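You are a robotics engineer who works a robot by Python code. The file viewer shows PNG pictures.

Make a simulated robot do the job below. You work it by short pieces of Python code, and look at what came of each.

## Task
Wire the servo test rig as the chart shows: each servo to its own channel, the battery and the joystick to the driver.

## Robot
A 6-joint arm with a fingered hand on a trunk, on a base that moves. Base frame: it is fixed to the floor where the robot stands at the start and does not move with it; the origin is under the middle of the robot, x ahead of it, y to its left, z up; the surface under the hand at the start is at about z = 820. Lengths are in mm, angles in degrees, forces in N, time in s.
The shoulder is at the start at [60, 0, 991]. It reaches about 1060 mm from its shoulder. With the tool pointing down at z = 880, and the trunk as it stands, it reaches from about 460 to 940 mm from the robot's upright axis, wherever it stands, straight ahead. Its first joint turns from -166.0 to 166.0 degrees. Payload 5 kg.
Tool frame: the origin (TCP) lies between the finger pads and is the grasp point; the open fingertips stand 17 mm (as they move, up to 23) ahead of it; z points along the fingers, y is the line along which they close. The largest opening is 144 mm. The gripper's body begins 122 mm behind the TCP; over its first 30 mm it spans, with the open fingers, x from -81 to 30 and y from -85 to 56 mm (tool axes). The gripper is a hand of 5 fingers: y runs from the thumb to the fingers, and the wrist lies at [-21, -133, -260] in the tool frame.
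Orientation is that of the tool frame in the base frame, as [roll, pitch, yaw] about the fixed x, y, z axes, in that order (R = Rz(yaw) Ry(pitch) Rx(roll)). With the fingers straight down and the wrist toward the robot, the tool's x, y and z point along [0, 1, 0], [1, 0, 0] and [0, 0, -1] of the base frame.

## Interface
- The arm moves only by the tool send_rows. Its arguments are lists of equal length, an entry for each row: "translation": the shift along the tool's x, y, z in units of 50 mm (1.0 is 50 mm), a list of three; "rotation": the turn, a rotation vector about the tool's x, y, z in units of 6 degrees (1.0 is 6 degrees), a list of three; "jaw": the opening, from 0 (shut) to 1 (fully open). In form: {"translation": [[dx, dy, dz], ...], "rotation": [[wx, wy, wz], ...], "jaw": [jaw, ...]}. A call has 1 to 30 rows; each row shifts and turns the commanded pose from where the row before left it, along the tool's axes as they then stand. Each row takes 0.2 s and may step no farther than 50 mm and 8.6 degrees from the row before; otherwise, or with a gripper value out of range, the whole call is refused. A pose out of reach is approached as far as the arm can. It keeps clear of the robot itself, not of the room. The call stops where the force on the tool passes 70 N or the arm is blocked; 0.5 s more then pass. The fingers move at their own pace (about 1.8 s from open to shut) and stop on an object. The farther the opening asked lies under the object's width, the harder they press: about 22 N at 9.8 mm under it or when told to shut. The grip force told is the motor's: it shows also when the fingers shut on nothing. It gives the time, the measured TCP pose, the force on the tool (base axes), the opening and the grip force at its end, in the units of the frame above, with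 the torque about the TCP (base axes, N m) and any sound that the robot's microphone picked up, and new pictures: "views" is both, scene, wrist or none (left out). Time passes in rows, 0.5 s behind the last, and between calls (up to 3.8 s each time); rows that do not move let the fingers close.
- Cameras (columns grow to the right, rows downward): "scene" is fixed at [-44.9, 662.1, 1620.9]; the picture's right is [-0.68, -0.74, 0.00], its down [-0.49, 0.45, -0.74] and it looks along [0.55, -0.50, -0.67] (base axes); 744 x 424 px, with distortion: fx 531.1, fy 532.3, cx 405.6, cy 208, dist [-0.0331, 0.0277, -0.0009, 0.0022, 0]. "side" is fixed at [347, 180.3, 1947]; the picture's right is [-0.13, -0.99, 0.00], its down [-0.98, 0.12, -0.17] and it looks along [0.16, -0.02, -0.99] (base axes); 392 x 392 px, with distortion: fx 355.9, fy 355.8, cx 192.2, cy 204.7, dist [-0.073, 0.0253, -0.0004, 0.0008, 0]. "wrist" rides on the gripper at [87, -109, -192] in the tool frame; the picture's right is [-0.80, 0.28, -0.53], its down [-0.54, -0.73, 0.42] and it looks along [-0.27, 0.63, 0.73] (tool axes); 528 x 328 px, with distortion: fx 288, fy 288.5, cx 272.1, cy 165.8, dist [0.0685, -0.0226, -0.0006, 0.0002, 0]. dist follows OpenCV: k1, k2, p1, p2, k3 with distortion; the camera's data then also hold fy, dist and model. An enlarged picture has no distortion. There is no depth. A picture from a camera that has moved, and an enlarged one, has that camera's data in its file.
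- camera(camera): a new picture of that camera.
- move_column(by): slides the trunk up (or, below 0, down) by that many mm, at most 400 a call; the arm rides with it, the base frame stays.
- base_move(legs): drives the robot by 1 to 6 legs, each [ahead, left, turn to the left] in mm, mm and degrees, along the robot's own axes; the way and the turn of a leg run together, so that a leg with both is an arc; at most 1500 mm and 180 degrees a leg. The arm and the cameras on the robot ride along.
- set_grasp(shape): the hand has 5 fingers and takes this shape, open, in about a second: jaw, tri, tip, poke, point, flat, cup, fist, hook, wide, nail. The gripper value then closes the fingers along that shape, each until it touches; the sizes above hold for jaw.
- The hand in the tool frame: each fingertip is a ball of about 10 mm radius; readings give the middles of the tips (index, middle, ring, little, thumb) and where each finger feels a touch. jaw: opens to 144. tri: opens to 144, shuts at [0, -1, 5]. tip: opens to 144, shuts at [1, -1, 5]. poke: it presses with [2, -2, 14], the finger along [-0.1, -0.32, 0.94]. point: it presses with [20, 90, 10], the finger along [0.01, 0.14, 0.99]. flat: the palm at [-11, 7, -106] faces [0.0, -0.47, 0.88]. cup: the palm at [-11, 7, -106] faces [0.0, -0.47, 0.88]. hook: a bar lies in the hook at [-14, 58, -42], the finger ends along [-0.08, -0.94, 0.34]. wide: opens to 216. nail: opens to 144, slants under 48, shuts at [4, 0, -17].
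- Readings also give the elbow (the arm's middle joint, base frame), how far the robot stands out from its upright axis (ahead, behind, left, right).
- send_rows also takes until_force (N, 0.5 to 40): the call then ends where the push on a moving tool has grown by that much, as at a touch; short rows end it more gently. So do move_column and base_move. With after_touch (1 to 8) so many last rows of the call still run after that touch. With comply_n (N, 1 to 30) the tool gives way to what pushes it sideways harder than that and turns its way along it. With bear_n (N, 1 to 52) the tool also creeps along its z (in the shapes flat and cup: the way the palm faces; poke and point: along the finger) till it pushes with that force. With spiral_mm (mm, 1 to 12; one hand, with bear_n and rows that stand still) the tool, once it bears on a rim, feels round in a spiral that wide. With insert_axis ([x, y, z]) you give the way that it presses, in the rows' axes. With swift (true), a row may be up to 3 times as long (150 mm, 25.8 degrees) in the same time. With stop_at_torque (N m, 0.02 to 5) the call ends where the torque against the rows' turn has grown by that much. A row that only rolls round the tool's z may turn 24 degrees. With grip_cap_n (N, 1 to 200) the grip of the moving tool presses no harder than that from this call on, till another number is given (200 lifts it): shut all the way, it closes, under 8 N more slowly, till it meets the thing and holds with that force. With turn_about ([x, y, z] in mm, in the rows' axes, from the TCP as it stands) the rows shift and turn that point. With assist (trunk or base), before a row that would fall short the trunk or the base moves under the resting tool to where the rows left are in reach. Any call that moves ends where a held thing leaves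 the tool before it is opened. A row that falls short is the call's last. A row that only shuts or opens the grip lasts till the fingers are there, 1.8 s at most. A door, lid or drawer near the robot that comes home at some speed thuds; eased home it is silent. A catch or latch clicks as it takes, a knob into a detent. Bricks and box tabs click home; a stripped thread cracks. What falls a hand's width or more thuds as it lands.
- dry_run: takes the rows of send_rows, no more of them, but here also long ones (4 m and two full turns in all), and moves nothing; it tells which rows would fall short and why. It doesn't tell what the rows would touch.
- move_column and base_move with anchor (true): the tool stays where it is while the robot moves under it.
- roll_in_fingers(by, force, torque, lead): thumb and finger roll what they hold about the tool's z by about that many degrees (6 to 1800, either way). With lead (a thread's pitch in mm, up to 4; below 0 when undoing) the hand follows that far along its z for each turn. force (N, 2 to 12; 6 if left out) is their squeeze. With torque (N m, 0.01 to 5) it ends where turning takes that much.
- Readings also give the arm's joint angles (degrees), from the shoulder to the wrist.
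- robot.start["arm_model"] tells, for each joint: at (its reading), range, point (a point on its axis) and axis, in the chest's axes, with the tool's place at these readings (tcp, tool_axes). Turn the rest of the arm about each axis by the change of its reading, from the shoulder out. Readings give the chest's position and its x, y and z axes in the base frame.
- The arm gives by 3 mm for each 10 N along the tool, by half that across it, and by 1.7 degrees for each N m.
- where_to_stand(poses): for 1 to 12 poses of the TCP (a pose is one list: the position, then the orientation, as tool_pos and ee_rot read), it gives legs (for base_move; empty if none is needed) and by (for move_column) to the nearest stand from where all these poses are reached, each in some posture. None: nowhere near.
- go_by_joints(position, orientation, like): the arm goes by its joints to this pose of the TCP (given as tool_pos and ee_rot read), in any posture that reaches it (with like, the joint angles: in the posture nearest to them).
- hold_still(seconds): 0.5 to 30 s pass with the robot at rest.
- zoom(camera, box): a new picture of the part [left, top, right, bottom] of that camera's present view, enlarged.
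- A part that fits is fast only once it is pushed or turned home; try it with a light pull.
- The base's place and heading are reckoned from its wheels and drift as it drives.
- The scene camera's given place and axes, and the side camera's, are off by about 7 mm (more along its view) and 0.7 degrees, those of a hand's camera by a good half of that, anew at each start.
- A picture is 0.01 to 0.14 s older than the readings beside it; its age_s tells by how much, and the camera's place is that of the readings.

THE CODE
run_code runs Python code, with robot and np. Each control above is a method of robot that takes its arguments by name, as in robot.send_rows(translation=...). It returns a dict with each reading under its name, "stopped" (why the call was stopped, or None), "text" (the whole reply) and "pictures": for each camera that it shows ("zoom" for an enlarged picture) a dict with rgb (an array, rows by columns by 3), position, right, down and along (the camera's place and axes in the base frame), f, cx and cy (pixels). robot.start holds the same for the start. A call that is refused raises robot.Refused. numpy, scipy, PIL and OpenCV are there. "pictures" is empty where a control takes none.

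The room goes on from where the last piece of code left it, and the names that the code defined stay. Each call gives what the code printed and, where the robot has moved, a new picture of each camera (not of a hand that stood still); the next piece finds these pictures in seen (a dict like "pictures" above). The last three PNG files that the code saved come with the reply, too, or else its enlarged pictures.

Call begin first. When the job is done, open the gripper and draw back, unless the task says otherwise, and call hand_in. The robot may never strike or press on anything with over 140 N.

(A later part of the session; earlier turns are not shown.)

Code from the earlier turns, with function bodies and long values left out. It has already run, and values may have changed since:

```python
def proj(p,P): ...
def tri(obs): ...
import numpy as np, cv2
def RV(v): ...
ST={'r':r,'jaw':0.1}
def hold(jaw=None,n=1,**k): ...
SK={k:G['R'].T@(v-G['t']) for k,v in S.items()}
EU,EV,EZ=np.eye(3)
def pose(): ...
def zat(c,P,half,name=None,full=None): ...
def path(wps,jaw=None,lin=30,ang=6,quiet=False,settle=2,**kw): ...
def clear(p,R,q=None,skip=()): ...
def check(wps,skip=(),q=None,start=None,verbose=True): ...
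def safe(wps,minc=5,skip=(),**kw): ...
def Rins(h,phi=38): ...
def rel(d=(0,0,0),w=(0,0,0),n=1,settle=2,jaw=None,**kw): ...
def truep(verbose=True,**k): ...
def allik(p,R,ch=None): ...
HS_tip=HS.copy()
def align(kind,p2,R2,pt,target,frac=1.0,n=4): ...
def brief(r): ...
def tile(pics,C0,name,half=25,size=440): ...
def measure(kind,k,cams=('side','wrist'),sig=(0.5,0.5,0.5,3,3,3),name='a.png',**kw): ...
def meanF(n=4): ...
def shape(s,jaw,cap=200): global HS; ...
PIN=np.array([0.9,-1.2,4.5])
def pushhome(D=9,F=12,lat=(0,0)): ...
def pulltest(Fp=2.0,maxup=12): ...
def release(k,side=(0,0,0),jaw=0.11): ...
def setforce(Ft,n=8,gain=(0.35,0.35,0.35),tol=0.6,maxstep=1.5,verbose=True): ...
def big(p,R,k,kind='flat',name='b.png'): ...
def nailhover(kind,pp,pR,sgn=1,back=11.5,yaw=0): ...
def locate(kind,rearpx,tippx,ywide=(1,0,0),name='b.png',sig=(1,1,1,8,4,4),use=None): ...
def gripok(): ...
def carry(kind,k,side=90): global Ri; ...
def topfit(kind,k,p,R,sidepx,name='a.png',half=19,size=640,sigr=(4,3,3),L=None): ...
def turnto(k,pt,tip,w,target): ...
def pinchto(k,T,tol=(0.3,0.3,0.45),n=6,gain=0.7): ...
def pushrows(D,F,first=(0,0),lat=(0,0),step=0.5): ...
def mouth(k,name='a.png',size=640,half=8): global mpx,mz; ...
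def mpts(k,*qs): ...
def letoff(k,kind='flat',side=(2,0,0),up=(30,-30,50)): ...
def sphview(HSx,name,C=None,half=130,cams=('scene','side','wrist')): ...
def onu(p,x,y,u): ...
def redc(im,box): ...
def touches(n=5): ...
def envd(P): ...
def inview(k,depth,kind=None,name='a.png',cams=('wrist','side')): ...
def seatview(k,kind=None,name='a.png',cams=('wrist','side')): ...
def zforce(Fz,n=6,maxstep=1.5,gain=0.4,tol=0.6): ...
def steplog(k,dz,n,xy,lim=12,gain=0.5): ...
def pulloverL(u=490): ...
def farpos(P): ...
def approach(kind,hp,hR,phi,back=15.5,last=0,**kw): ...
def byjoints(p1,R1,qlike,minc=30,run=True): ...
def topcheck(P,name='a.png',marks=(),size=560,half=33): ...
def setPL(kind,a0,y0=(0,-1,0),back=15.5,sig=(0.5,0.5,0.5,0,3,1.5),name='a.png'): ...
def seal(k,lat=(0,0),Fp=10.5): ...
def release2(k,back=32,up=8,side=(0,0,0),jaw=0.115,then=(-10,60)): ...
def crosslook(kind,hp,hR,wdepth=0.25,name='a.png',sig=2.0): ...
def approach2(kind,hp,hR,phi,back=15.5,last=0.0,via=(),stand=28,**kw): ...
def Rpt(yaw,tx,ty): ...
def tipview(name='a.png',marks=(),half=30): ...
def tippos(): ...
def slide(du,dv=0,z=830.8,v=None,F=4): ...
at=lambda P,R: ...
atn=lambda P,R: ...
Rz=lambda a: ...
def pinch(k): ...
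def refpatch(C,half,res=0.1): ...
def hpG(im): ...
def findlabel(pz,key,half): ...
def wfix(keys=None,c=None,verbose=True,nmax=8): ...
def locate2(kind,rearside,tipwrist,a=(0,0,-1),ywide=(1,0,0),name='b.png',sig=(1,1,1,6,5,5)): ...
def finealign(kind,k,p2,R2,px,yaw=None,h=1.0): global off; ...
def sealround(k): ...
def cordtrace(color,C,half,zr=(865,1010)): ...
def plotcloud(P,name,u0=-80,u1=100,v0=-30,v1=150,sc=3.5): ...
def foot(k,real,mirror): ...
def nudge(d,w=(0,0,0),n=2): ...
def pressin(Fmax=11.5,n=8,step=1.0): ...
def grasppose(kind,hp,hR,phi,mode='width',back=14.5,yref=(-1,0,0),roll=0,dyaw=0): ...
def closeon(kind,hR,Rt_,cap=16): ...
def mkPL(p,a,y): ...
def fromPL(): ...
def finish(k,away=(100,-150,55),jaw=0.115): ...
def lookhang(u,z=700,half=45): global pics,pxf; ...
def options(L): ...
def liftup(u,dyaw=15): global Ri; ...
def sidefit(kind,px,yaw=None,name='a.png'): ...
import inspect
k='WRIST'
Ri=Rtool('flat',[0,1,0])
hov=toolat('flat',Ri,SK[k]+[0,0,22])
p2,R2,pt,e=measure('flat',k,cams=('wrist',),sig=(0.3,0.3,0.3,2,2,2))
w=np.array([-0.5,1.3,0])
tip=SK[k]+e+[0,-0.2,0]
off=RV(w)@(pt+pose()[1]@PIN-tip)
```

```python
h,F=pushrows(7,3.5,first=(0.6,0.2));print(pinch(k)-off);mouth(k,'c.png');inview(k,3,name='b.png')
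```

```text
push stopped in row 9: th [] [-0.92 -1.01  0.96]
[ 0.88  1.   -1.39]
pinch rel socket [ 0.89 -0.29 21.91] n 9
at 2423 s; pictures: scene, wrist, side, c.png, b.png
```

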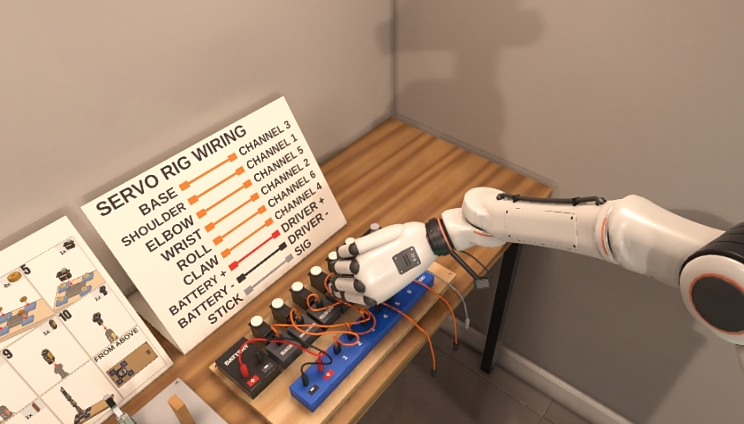

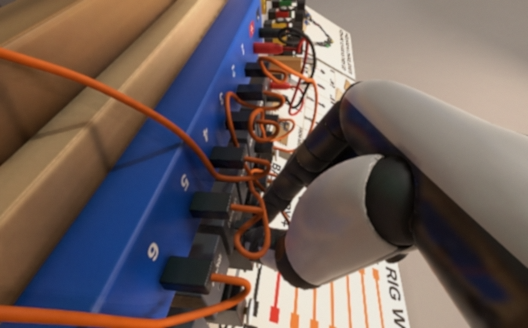

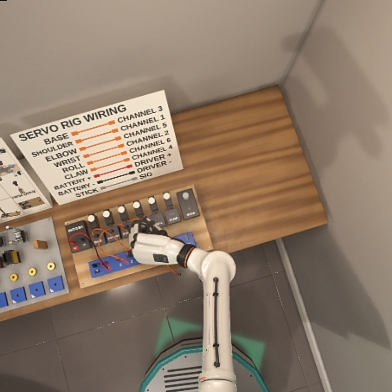

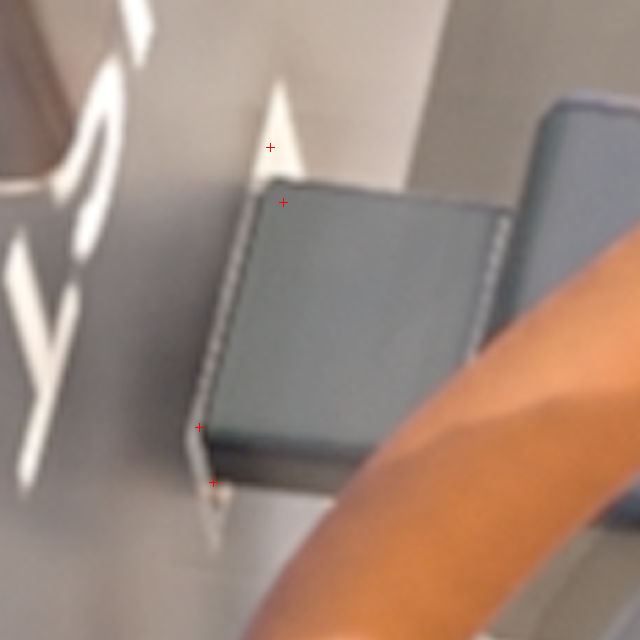

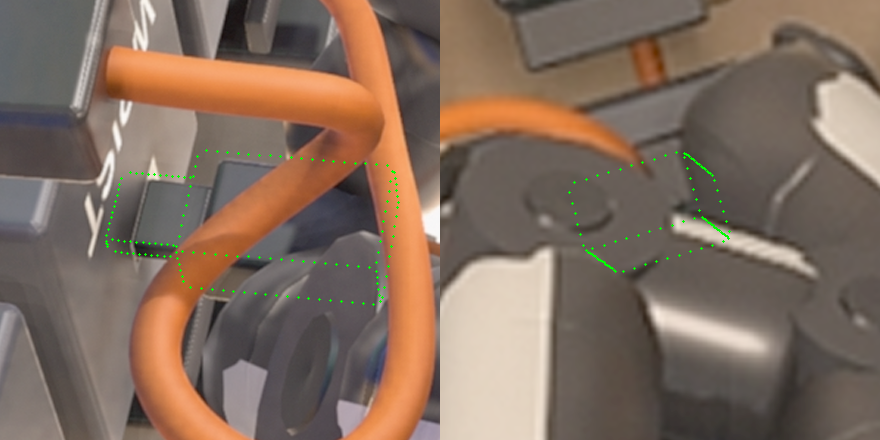

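```python
rel([-0.8,-1.0,0.3],n=2);print(meanF(2),pinch(k)-off);mouth(k,'a.png')
h,F=pushrows(5,3.5,first=(-0.1,0));print(pinch(k)-off);mouth(k,'c.png');inview(k,3,name='b.png')
```

```text
[-0.21 -0.34  0.24] [ 0.55  0.02 -1.3 ]
push stopped in row 6: th [] [-0.23 -0.12  1.11]
[-0.47 -0.5  -2.03]
pinch rel socket [-0.46 -1.78 21.27] n 9
at 2426 s; pictures: scene, wrist, side, a.png, c.png, b.png
```

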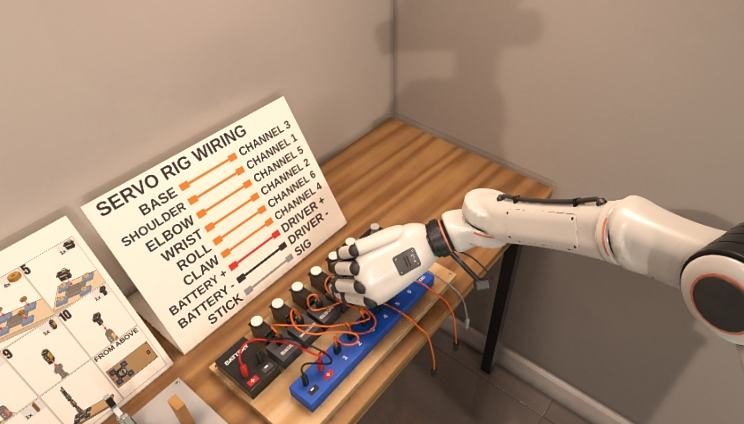

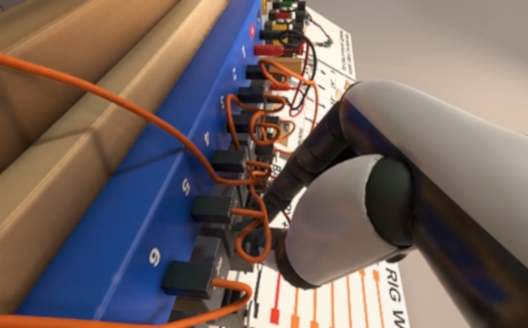

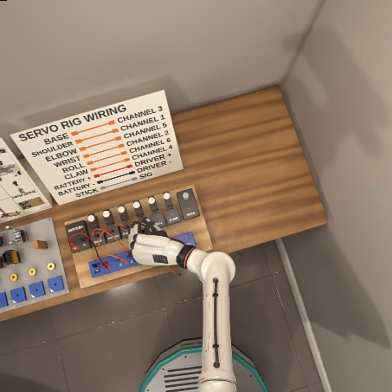

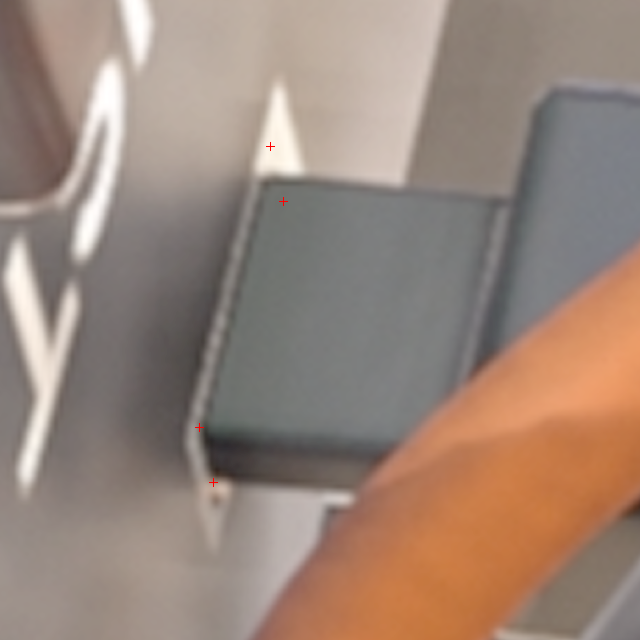

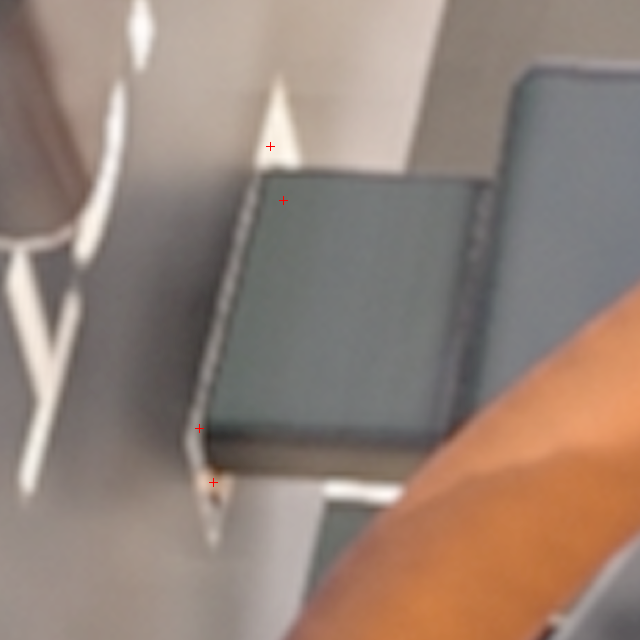

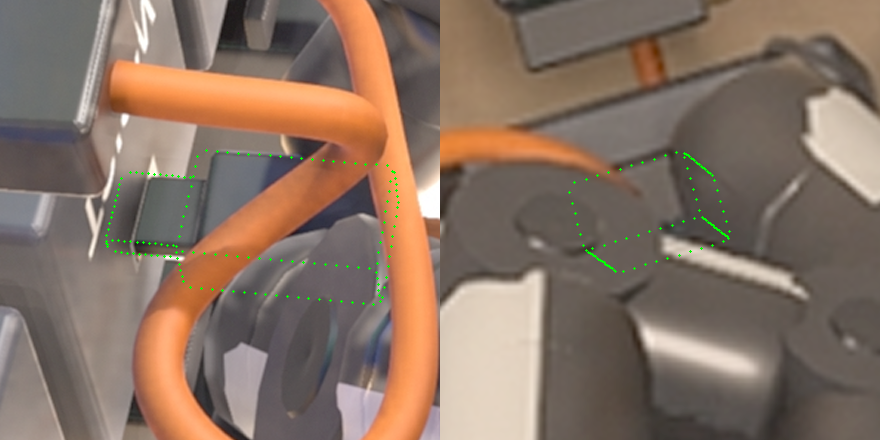

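```python
nudge([0.9,0,0],[0,1.5,0]);hold(0.0,n=1,grip_cap_n=20)
H=pressin(Fmax=8,n=7);print(pinch(k)-off);mouth(k,'c.png');inview(k,5,name='b.png')
```

```text
pressin [[-2.9, 0.8, 2.8], [-3.6, -0.1, 3.3], [-3.8, -0.4, 3.8], [-3.2, -0.6, 4.8], [-2.6, -0.1, 5.7], [-3.0, -0.3, 6.9], [0.0, 0.0, 0.2]] []
[ 1.02  0.02 -7.11]
pinch rel socket [ 1.03 -1.27 16.19] n 6
at 2436 s; pictures: scene, wrist, side, c.png, b.png
```

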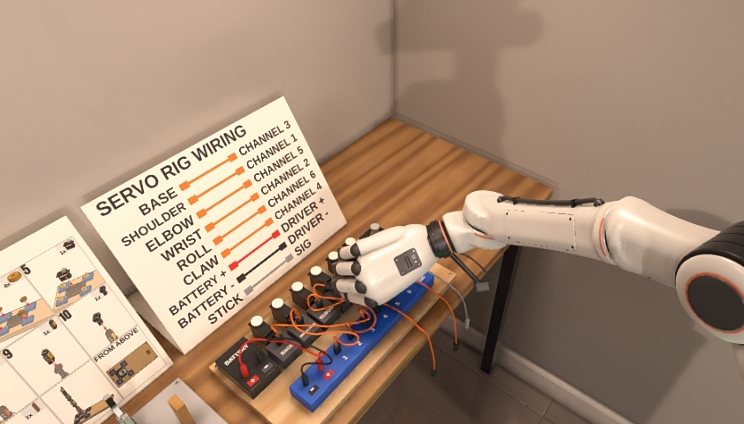

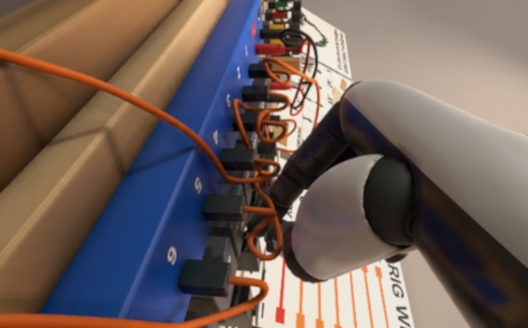

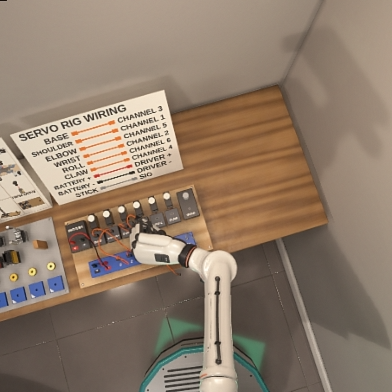

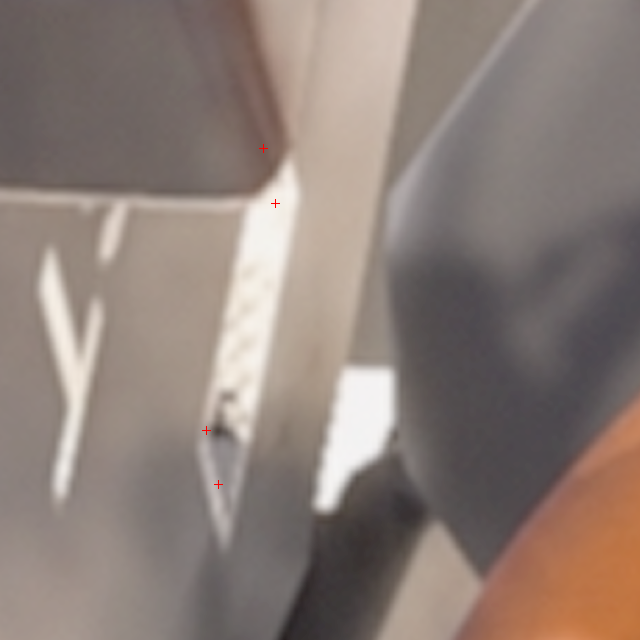

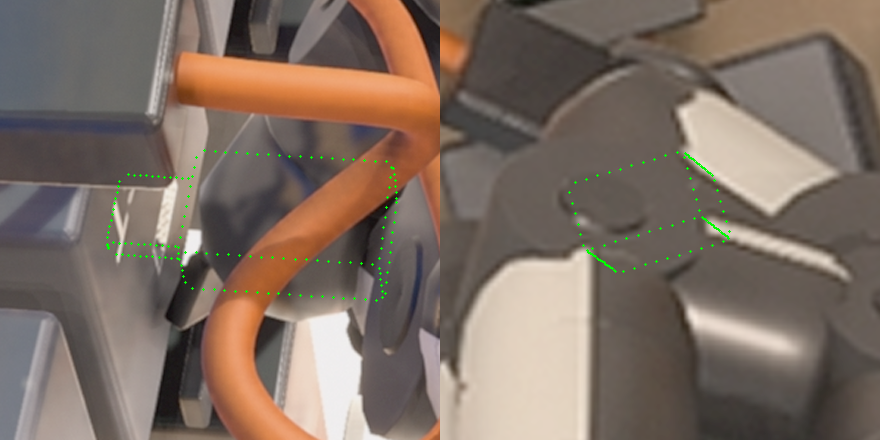

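```python
r=hold(0.0,n=1);brief(r)
zat('side',SK[k]+[0,15,15],45,'a.png');zat('scene',SK[k]+[0,15,15],50,'b.png');zat('wrist',SK[k]+[0,15,10],40,'c.png')
```

```text
z 882.7 p [171.16  83.5 ] F [0.04 0.81 0.4 ] w 1.5 g 19.8 touch None | None | ['mean force: [0.3, 0.22, -0.06]']
at 2436 s; pictures: scene, wrist, side, a.png, b.png, c.png
```

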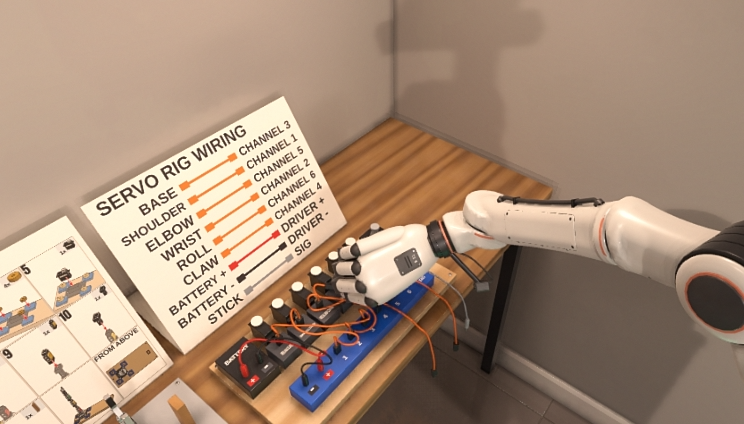

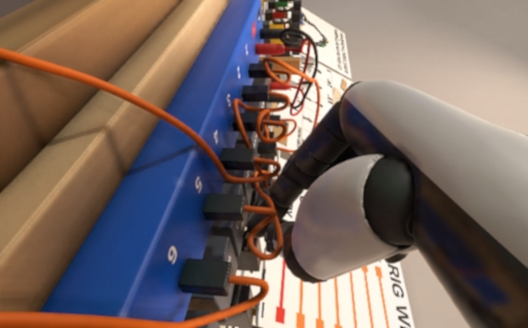

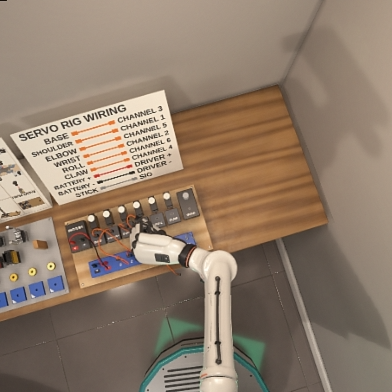

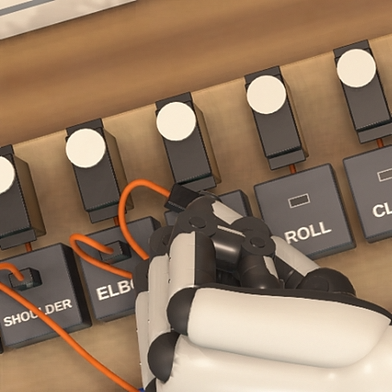

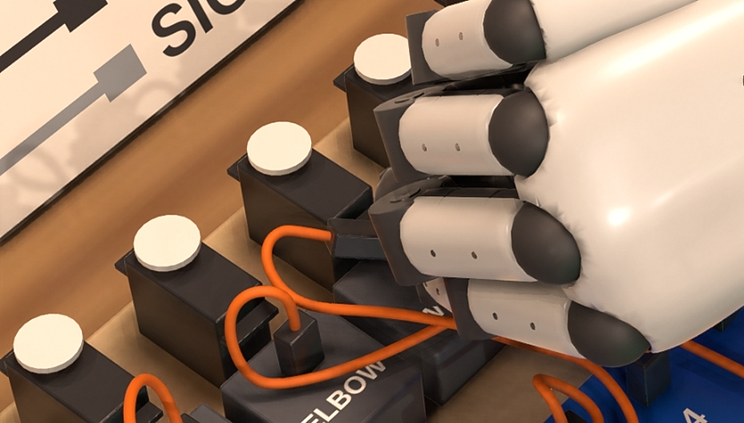

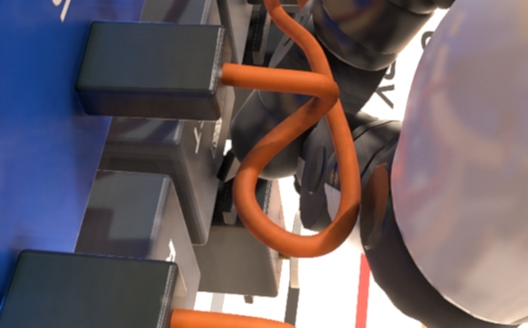

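```python
r=rel([0,-8,12],n=6,settle=0,until_force=3);brief(r)
r=rel([0,-15,45],n=8,settle=0,until_force=3);brief(r)
hold(0.17,n=1,grip_cap_n=200)
p,R=pose();r=safe([(p+[40,-90,50],R)],lin=15,until_force=4)
C=SK[k]+[-8,15,10];pics=[zat(c,C,35) for c in('scene','side','wrist')];pxf=tile(pics,C,'a.png',half=35,size=500)
zat('side',[150,50,880],100,'b.png');zat('scene',[150,50,880],100,'c.png')
```

```text
z 894.1 p [170.1   75.47] F [ 0.23 -0.44 -0.4 ] w 1.5 g 20.1 touch None | None | []
z 939.8 p [171.76  60.27] F [-0.97  0.27  0.2 ] w 1.5 g 20.0 touch None | None | []
check: worst (61.2, 'plug5', 'h10', [179.0, 41.0, 949.0]) maxjstep 2.9 ikerr 0.0 qend [ 18.  20.   0. 101. -80. -81.  30.] min|J6| 74.0
t 2446.2 p [213.32 -27.88 989.03] x [-0.12 -0.61 -0.79] z [-0.14  0.79 -0.59] F [ 0.14 -0.94  0.3 ] w 22.2 g 0.0 q [17.6, 20.3, 0.0, 99.9, -79.5, -80.7, 30.2]
at 2446 s; pictures: scene, wrist, side, a.png, b.png, c.png
```

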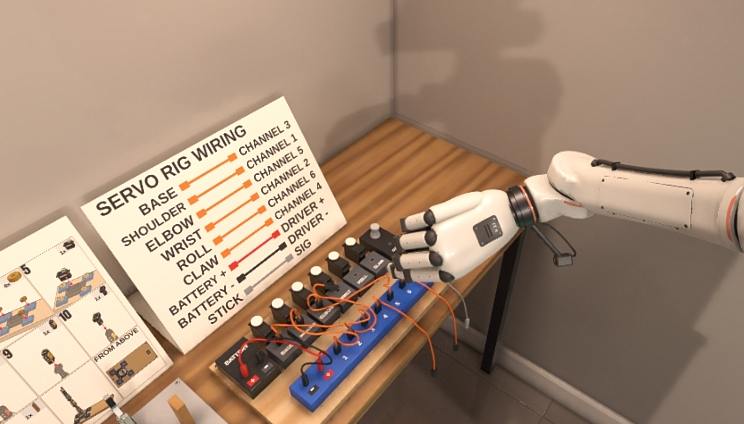

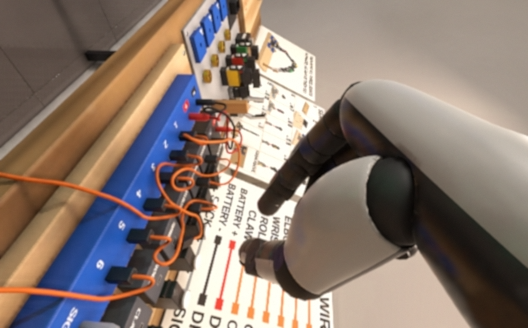

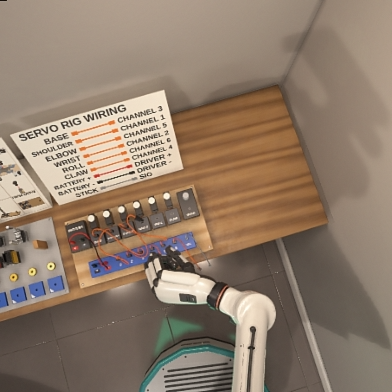

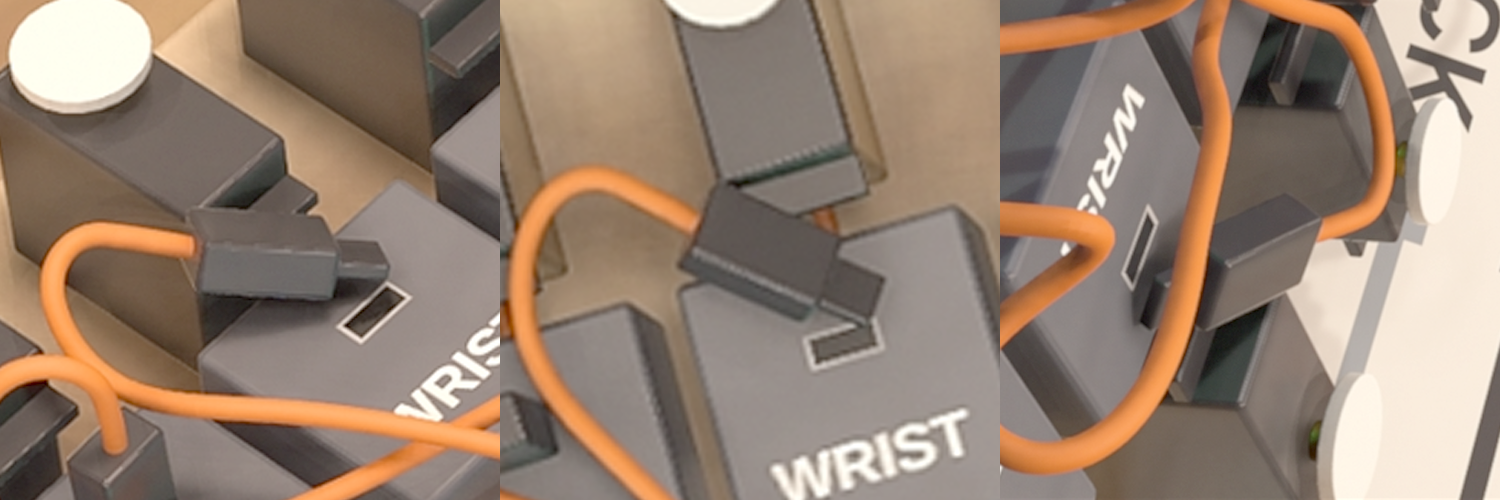

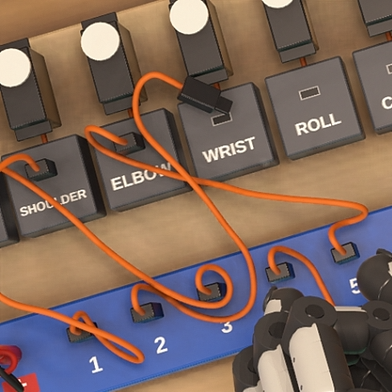

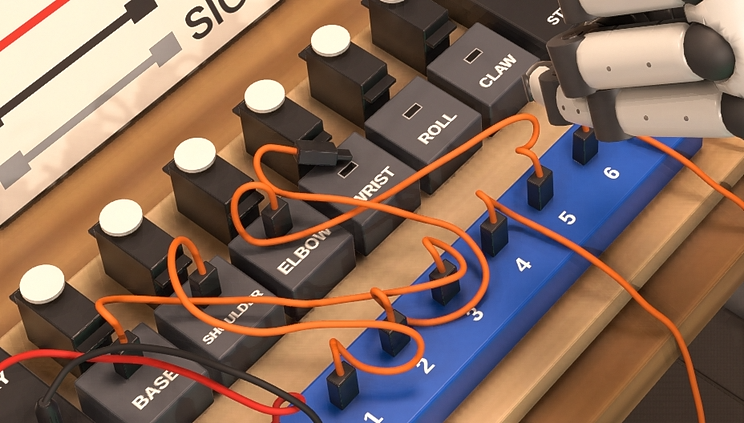

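```python
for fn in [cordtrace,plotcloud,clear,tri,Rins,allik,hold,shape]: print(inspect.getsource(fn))
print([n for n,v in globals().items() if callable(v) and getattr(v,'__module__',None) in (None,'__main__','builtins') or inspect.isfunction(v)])
C=np.array([148,95,882.]);pics=[zat(c,C,45) for c in('scene','side','wrist')];pxf=tile(pics,C,'a.png',half=45,size=560)
```

```text
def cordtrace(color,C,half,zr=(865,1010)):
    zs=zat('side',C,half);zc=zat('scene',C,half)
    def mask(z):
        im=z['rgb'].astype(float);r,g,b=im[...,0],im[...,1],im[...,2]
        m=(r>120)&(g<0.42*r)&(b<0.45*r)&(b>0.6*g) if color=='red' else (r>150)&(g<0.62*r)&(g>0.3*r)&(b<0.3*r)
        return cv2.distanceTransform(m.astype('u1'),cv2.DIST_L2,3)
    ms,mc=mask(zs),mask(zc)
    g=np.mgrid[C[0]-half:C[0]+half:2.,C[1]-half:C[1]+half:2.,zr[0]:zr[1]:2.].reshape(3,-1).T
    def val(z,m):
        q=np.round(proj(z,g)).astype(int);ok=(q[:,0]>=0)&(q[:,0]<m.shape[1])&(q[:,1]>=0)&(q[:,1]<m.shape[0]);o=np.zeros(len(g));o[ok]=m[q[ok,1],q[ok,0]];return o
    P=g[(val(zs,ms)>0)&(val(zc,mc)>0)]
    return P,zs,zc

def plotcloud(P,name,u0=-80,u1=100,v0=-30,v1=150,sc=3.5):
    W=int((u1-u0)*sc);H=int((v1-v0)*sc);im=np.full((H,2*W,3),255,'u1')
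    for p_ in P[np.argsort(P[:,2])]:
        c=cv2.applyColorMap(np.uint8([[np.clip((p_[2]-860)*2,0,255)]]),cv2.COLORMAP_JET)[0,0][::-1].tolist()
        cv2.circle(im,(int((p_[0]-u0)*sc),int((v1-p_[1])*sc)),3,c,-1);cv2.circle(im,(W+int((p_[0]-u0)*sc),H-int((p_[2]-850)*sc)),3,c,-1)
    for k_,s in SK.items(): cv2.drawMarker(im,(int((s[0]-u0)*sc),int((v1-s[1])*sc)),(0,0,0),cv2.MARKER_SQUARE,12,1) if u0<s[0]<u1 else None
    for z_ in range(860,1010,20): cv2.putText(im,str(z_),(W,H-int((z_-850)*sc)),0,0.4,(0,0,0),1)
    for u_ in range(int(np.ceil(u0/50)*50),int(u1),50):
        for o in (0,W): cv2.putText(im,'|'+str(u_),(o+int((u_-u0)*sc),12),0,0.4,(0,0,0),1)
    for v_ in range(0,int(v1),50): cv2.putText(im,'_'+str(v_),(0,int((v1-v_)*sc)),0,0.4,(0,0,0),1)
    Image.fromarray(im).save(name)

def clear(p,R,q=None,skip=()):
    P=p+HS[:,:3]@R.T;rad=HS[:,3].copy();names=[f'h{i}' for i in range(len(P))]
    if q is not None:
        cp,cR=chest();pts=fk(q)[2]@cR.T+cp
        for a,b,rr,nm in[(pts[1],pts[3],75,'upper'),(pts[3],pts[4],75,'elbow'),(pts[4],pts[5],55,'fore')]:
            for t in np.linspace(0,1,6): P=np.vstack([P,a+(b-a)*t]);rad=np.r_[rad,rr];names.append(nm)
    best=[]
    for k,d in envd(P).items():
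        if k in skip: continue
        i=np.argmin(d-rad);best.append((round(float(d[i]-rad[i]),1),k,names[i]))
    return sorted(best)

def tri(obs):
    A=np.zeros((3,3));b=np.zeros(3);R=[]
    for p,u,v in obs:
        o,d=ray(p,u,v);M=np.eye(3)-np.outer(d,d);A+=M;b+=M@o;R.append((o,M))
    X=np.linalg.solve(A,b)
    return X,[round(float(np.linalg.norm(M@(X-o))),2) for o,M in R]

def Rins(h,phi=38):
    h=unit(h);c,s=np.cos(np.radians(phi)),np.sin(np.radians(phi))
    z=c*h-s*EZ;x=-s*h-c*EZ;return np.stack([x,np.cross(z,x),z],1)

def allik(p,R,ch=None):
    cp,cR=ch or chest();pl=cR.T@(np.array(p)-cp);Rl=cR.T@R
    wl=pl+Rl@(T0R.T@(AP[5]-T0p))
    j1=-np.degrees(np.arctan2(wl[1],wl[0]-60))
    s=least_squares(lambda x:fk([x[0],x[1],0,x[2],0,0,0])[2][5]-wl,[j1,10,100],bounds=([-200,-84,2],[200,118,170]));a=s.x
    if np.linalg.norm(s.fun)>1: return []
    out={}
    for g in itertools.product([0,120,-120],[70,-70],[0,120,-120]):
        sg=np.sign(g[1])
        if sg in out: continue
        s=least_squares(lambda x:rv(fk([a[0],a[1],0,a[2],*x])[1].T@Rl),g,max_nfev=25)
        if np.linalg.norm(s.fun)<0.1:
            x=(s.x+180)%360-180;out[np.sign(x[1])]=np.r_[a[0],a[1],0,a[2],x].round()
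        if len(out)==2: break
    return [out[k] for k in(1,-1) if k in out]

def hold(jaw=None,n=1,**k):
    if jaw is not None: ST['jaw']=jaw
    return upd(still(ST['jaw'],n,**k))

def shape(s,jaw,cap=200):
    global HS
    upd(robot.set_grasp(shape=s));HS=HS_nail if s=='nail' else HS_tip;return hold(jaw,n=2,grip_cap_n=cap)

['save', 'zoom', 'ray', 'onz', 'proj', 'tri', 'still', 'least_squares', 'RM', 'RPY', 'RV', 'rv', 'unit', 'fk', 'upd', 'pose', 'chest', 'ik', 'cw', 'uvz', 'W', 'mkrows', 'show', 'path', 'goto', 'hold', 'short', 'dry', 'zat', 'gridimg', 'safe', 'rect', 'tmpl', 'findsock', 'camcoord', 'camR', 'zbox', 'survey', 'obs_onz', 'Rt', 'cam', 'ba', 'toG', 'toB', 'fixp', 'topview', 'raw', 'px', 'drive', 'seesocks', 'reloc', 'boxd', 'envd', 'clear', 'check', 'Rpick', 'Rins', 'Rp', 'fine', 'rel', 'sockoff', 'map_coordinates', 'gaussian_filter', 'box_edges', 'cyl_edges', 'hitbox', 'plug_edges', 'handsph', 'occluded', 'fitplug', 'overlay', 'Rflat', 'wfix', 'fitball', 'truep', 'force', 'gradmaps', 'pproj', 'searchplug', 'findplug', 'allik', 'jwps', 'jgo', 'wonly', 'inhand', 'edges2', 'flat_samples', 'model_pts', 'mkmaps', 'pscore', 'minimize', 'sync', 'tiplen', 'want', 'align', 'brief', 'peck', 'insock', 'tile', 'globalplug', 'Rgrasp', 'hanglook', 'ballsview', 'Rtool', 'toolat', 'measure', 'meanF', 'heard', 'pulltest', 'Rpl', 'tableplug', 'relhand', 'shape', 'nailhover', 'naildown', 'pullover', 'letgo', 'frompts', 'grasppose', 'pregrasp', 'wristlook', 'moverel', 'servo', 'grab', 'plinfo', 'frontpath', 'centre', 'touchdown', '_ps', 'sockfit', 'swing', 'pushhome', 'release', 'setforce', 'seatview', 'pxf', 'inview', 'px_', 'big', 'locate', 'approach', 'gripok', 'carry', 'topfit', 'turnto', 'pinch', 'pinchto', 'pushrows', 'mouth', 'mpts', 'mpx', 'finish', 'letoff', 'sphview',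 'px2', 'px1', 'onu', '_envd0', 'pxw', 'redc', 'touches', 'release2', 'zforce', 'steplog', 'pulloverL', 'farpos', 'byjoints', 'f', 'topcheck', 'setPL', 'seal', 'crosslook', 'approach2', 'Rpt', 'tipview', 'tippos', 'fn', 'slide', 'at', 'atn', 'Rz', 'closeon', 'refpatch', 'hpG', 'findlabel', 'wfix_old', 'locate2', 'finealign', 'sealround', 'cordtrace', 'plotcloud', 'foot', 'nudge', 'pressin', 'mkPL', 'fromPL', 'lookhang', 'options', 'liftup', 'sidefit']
at 2446 s; pictures: a.png
```

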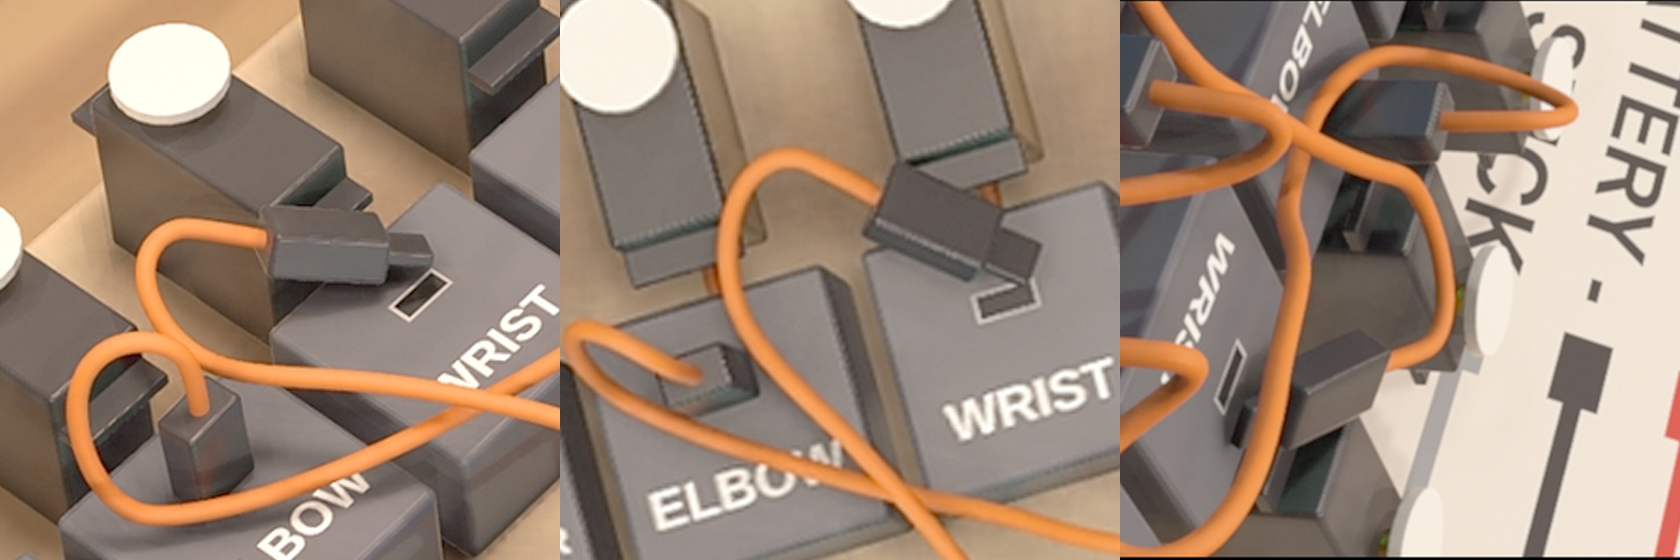

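```python
def dens(P,n=12):
    P=np.array(P,float);return np.vstack([P[i]+(P[i+1]-P[i])*t for i in range(len(P)-1) for t in np.linspace(0,1,n,endpoint=False)]+[P[-1]])
def curve3(A,B,Cc=None):
    Bd=dens(B);out=[];j0=0
    for a in A:
        res=[tri([pxf(*a),pxf(*b)]) for b in Bd]
        es=np.array([r_[1][0] for r_ in res])
        if Cc is not None:
            Cp=np.array([pxf(*c)[1:] for c in dens(Cc)]);zc=pxf(*Cc[0])[0]
            es=es+np.array([0.5*np.linalg.norm(Cp-proj(zc,r_[0])[0],axis=1).min()*((r_[0]-zc['position'])@zc['along'])/zc['f'] for r_ in res])
        j=np.argmin(es);out.append(res[j][0]);print(a,res[j][0].round(1),es[j].round(2))
    return np.array(out)
Sc=[(268,238),(235,231),(195,227),(165,237),(149,262),(150,295),(165,330),(190,353),(225,368),(300,378),(380,388),(470,401),(555,419)]
Sd=[(878,195),(840,173),(805,160),(775,162),(748,180),(733,215),(729,260),(738,305),(762,350),(800,395),(850,447),(905,500),(955,555)]
Wr=[(1390,361),(1425,350),(1443,325),(1445,270),(1430,215),(1410,183),(1370,167),(1320,145),(1270,115),(1210,80),(1180,45)]
CP=curve3(Sd,Sc,Wr)
print(tri([pxf(432,258),pxf(1032,270)]),tri([pxf(268,238),pxf(878,195),pxf(1390,361)]))
print(HS_tip.round(0))
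```

```text
(878, 195) [156.5 107.8 875. ] 2.36
(840, 173) [152.  112.5 877.7] 0.34
(805, 160) [147.3 115.9 879.4] 0.82
(775, 162) [143.1 116.3 881.6] 0.88
(748, 180) [138.1 114.7 881.7] 0.43
(733, 215) [134.1 110.3 881.5] 0.2
(729, 260) [131.1 104.  880.3] 0.73
(738, 305) [130.6  96.5 878.5] 0.45
(762, 350) [132.6  88.2 879.5] 0.54
(800, 395) [136.9  79.  880.4] 0.84
(850, 447) [142.5  68.5 880.7] 0.77
(905, 500) [148.6  57.9 880.1] 0.26
(955, 555) [153.8  47.3 879.7] 0.52
(array([176.26,  90.22, 863.92]), [0.31, 0.31]) (array([156.15, 106.41, 878.68]), [1.66, 1.13, 1.12])
[[   1.   16.    6.   10.]
 [   2.   23.   -4.   10.]
 [   4.   31.  -13.   12.]
 [   6.   36.  -30.   11.]
 [   8.   42.  -47.   13.]
 [  10.   44.  -70.   13.]
 [  11.   45.  -92.   13.]
 [  12.   46. -113.   13.]
 [  -1.  -19.    4.   11.]
 [   0.  -26.   -9.   11.]
 [   2.  -33.  -22.   13.]
 [   3.  -40.  -45.   13.]
 [   5.  -48.  -70.   16.]
 [  10.  -41. -108.   24.]
 [  10.  -42. -138.   17.]
 [ -15.   44.  -45.   12.]
 [ -14.   25.  -44.   11.]
 [ -13.    6.  -44.   11.]
 [ -12.   -5.  -67.    9.]
 [ -14.   44.  -80.   12.]
 [ -12.   44. -113.   13.]
 [ -38.   40.  -52.   12.]
 [ -37.   20.  -53.   11.]
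 [ -36.    0.  -55.   11.]
 [ -38.   40.  -85.   12.]
 [ -38.   40. -113.   13.]
 [ -62.   25.  -66.   11.]
 [ -54.   -2.  -66.   11.]
 [ -62.   28.  -90.   11.]
 [ -62.   28. -112.   14.]
 [ -55.    0. -130.   24.]
 [ -20.    0. -135.   26.]
 [   5.    0. -135.   24.]
 [ -45.  -40. -150.   30.]
 [  -5.  -40. -150.   30.]
 [ -21.  -80. -185.   42.]
 [ -21. -105. -222.   48.]
 [ -21. -133. -260.   60.]
 [  93. -120. -205.   24.]
 [  55. -105. -200.   16.]]
at 2446 s; pictures: none, as the robot has not moved
```

```python
PC=np.array([145.,116.2,880.7])
def cordpose(P,yaw,phi,roll=0):
    h=RV([0,0,yaw])@EV;R=Rins(h,phi);R=RV(h*roll)@R;return P-R@np.array([1,-1.5,5.0]),R
for yaw in (50,65,80):
    for phi in (50,60,70):
        p_,R_=cordpose(PC,yaw,phi);q_=allik(p_,R_);print(yaw,phi,clear(p_,R_,q_[-1] if q_ else None)[:4],q_)
```

```text
50 50 [(-7.3, 'servos', 'h8'), (-2.6, 'plugELBOW', 'h1'), (8.0, 'blocks', 'h0'), (34.5, 'board', 'h0')] []
50 60 [(-7.5, 'servos', 'h8'), (-2.5, 'plugELBOW', 'h1'), (8.0, 'blocks', 'h0'), (34.5, 'board', 'h0')] []
50 70 [(-7.8, 'servos', 'h8'), (-2.2, 'plugELBOW', 'h1'), (7.9, 'blocks', 'h0'), (34.4, 'board', 'h0')] []
65 50 [(-7.3, 'servos', 'h8'), (3.0, 'plugELBOW', 'h1'), (8.0, 'blocks', 'h0'), (34.5, 'board', 'h0')] []
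65 60 [(-7.5, 'servos', 'h8'), (2.4, 'plugELBOW', 'h1'), (8.0, 'blocks', 'h0'), (34.5, 'board', 'h0')] []
65 70 [(-7.8, 'servos', 'h8'), (1.7, 'plugELBOW', 'h1'), (7.9, 'blocks', 'h0'), (34.4, 'board', 'h0')] []
80 50 [(-7.3, 'servos', 'h8'), (5.9, 'plugELBOW', 'h0'), (8.0, 'blocks', 'h0'), (34.5, 'board', 'h0')] []
80 60 [(-7.5, 'servos', 'h8'), (6.0, 'plugELBOW', 'h0'), (8.0, 'blocks', 'h0'), (34.5, 'board', 'h0')] []
80 70 [(-7.8, 'servos', 'h8'), (6.0, 'plugELBOW', 'h0'), (7.9, 'blocks', 'h0'), (34.4, 'board', 'h0')] []
at 2446 s; pictures: none, as the robot has not moved
```

```python
PC=np.array([144.,116.3,881.2])
for yaw in (-70,-85):
    for phi in (55,65,75,85):
        p_,R_=cordpose(PC,yaw,phi);q_=allik(p_,R_);print(yaw,phi,clear(p_,R_,q_[-1] if q_ else None,skip=('servos',))[:3],q_)
print(ST['r']['joint angles'])
for yaw,phi in [(-85,65),(-85,75),(-75,70)]:
    p_,R_=cordpose(PC,yaw,phi);check([(np.array([170,0,1000.]),Rins(RV([0,0,-40])@EV,45)),(p_+[0,-20,100],R_),(p_+[0,0,30],R_),(p_,R_)],skip=('servos',))
```

```text
-70 55 [(8.5, 'blocks', 'h0'), (8.9, 'plugELBOW', 'h9'), (35.0, 'board', 'h0')] [array([-16.,  39.,   0.,  76., -52.,  30.,   1.]), array([ -16.,   39.,    0.,   76.,  143.,  -30., -164.])]
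-70 65 [(8.4, 'blocks', 'h0'), (11.2, 'plugELBOW', 'h9'), (34.9, 'board', 'h0')] [array([-13.,  39.,   0.,  71., -27.,  32., -20.]), array([-13.,  39.,   0.,  71., 169., -32., 176.])]
-70 75 [(8.4, 'blocks', 'h0'), (13.5, 'plugELBOW', 'h9'), (34.9, 'board', 'h0')] [array([ -9.,  41.,   0.,  66.,  -8.,  38., -36.]), array([  -9.,   41.,    0.,   66., -168.,  -38.,  163.])]
-70 85 [(8.4, 'blocks', 'h0'), (14.3, 'plugELBOW', 'h8'), (34.9, 'board', 'h0')] [array([ -5.,  45.,   0.,  60.,   4.,  47., -47.]), array([  -5.,   45.,    0.,   60., -151.,  -47.,  157.])]
-85 55 [(3.5, 'plugELBOW', 'h9'), (8.5, 'blocks', 'h0'), (35.0, 'board', 'h0')] [array([-20.,  44.,   0.,  66., -63.,  48.,  11.]), array([ -20.,   44.,    0.,   66.,  142.,  -48., -144.])]
-85 65 [(5.9, 'plugELBOW', 'h9'), (8.4, 'blocks', 'h0'), (34.9, 'board', 'h0')] [array([-16.,  43.,   0.,  65., -47.,  44.,   3.]), array([ -16.,   43.,    0.,   65.,  156.,  -44., -154.])]
-85 75 [(8.1, 'plugELBOW', 'h9'), (8.4, 'blocks', 'h0'), (34.9, 'board', 'h0')] [array([-12.,  43.,   0.,  64., -29.,  42.,  -7.]), array([ -12.,   43.,    0.,   64.,  173.,  -42., -165.])]
-85 85 [(8.4, 'blocks', 'h0'), (9.8, 'plugELBOW', 'h8'), (34.9, 'board', 'h0')] [array([ -8.,  43.,   0.,  63., -11.,  43., -19.]), array([  -8.,   43.,    0.,   63., -169.,  -43., -177.])]
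[17.6, 20.3, 0.0, 99.9, -79.5, -80.7, 30.2]
check: worst (5.9, 'plugELBOW', 'h9', [143.0, 118.0, 886.0]) maxjstep 26.3 ikerr 56.1 qend [  -8.   43.    0.   63. -164.  -42.  167.] min|J6| 14.0
check: worst (8.1, 'plugELBOW', 'h9', [144.0, 118.0, 886.0]) maxjstep 25.8 ikerr 32.1 qend [  -7.   43.    0.   63. -164.  -42.  172.] min|J6| 15.0
check: worst (8.4, 'blocks', 'h0', [143.0, 118.0, 886.0]) maxjstep 25.8 ikerr 26.2 qend [  -8.   41.    0.   67. -164.  -37.  159.] min|J6| 15.0
at 2446 s; pictures: none, as the robot has not moved
```

```python
pc_,Rc_=cordpose(PC,-85,72)
hold(0.07,n=2)
r=byjoints([160,-30,1000],Rc_,[-10,25,0,90,-35,43,-5],minc=50)
if r is not None and not r['stopped']:
    r=safe([(pc_+[0,-10,85],Rc_),(pc_+[0,0,32],Rc_)],lin=15,until_force=3)
    pics=[zat(c,PC,45) for c in('scene','side','wrist')];pxf=tile(pics,PC,'a.png',half=45,size=560);print(ST['r']['fingertips'],ST['r']['width'])
```

```text
q1 [-13.  13.   0.  93. -33.  44.  -6.] err 0.0 worst (92.8, 'plug5', 'h8', np.float64(0.0))
t 2451.7 p [ 159.82  -29.91 1001.03] x [-0.95 -0.08 -0.31] z [ 0.31  0.02 -0.95] F [ 0.33 -0.46  0.  ] w 10.9 g 0.1 q [-12.8, 13.0, 0.0, 92.3, -33.6, 44.3, -6.4] 
check: worst (23.9, 'servos', 'h0', [143.0, 118.0, 918.0]) maxjstep 6.9 ikerr 0.0 qend [-13.  41.   0.  62. -34.  46.  -7.] min|J6| 45.0
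t 2460.1 p [144.21 115.8  917.23] x [-0.95 -0.08 -0.31] z [ 0.31  0.03 -0.95] F [-0.41 -0.03  1.1 ] w 10.9 g 0.0 q [-13.3, 41.3, 0.0, 62.3, -33.5, 46.2, -7.2] 
[[0.6, 14.0, 5.3], [-13.0, -5.1, -66.9], [-35.0, -9.7, -79.0], [-52.3, -11.4, -87.3], [-0.4, -15.7, 4.0]] 10.9
at 2460 s; pictures: scene, wrist, side, a.png
```

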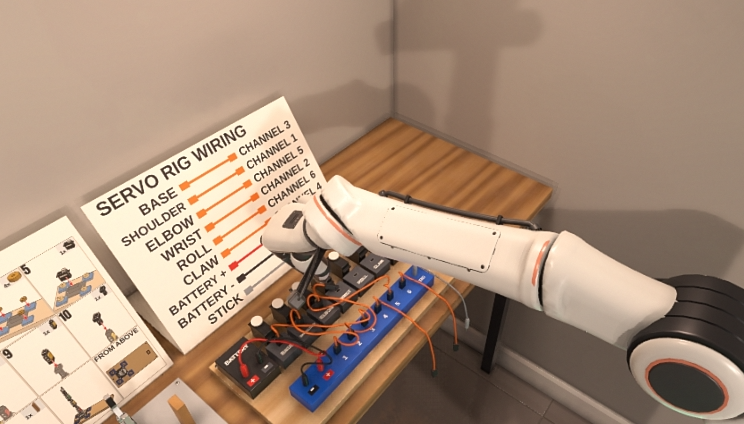

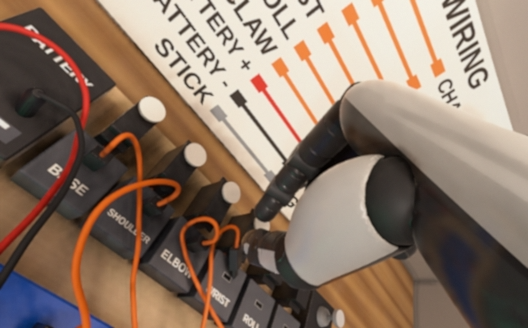

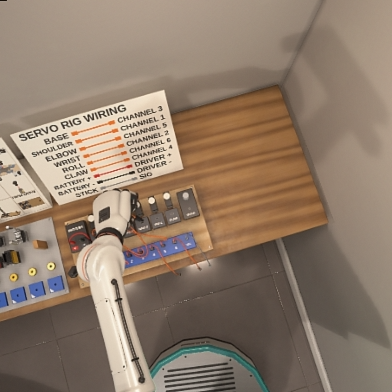

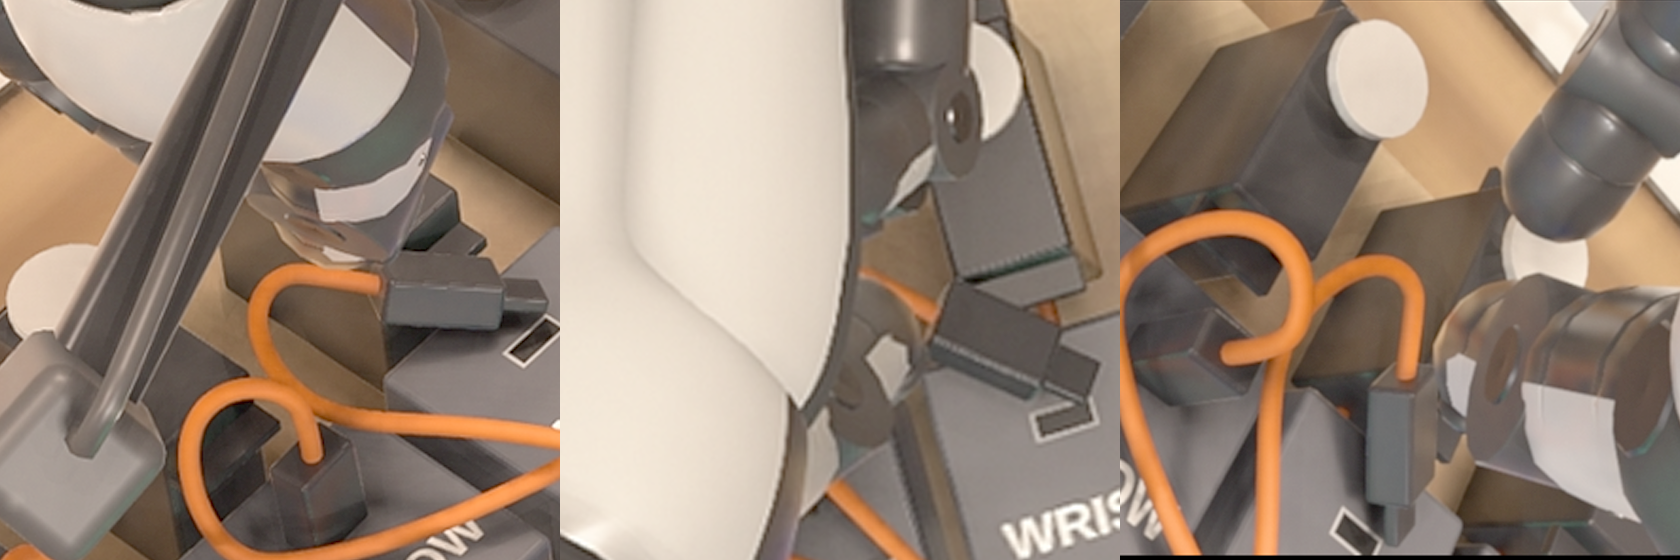

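```python
pt,Rt_,cw=truep()
PC=np.array([143.,116.3,881.0]);pc_,Rc_=cordpose(PC,-85,72)
d=(pose()[0]-pt) if cw.n>=3 else np.zeros(3)
r=path([(pc_+d+[0,0,10],Rc_)],lin=4,until_force=2.5)
pt,Rt_,cw=truep();print('to go',pc_-pt)
pics=[zat('scene',PC,30),cw(zat('wrist',PC,30))];pxf=tile(pics,PC,'a.png',half=30,size=560)
print([ (proj(z,PC)[0]) for z in pics])
```

```text
wfix ['LBASE', 'LSHOULDER', 'LELBOW', 'LWRIST', 'WRIST', 'ROLL'] of 6 [-1.09 -0.76  1.42 -0.16  0.14  0.17]
true [144.01 117.08 915.09] minus reading [-0.21  1.28 -2.13] [-0.31  0.28  0.07]
t 2461.6 p [141.59 118.27 899.33] x [-0.95 -0.08 -0.31] z [ 0.31  0.03 -0.95] F [-0.39  0.07  0.6 ] w 10.9 g 0.0 q [-13.5, 42.1, 0.0, 63.5, -34.0, 44.1, -5.0] 
wfix ['LBASE', 'LSHOULDER', 'LELBOW', 'LWRIST', 'WRIST', 'ROLL'] of 6 [-1.97  0.46  0.69 -0.09  0.03  0.14]
true [140.82 118.56 897.42] minus reading [-0.77  0.29 -1.91] [-0.32  0.29  0.06]
to go [  1.46  -0.82 -11.35]
[array([372.9 , 210.93]), array([268.54, 175.22])]
at 2462 s; pictures: scene, wrist, side, a.png
```

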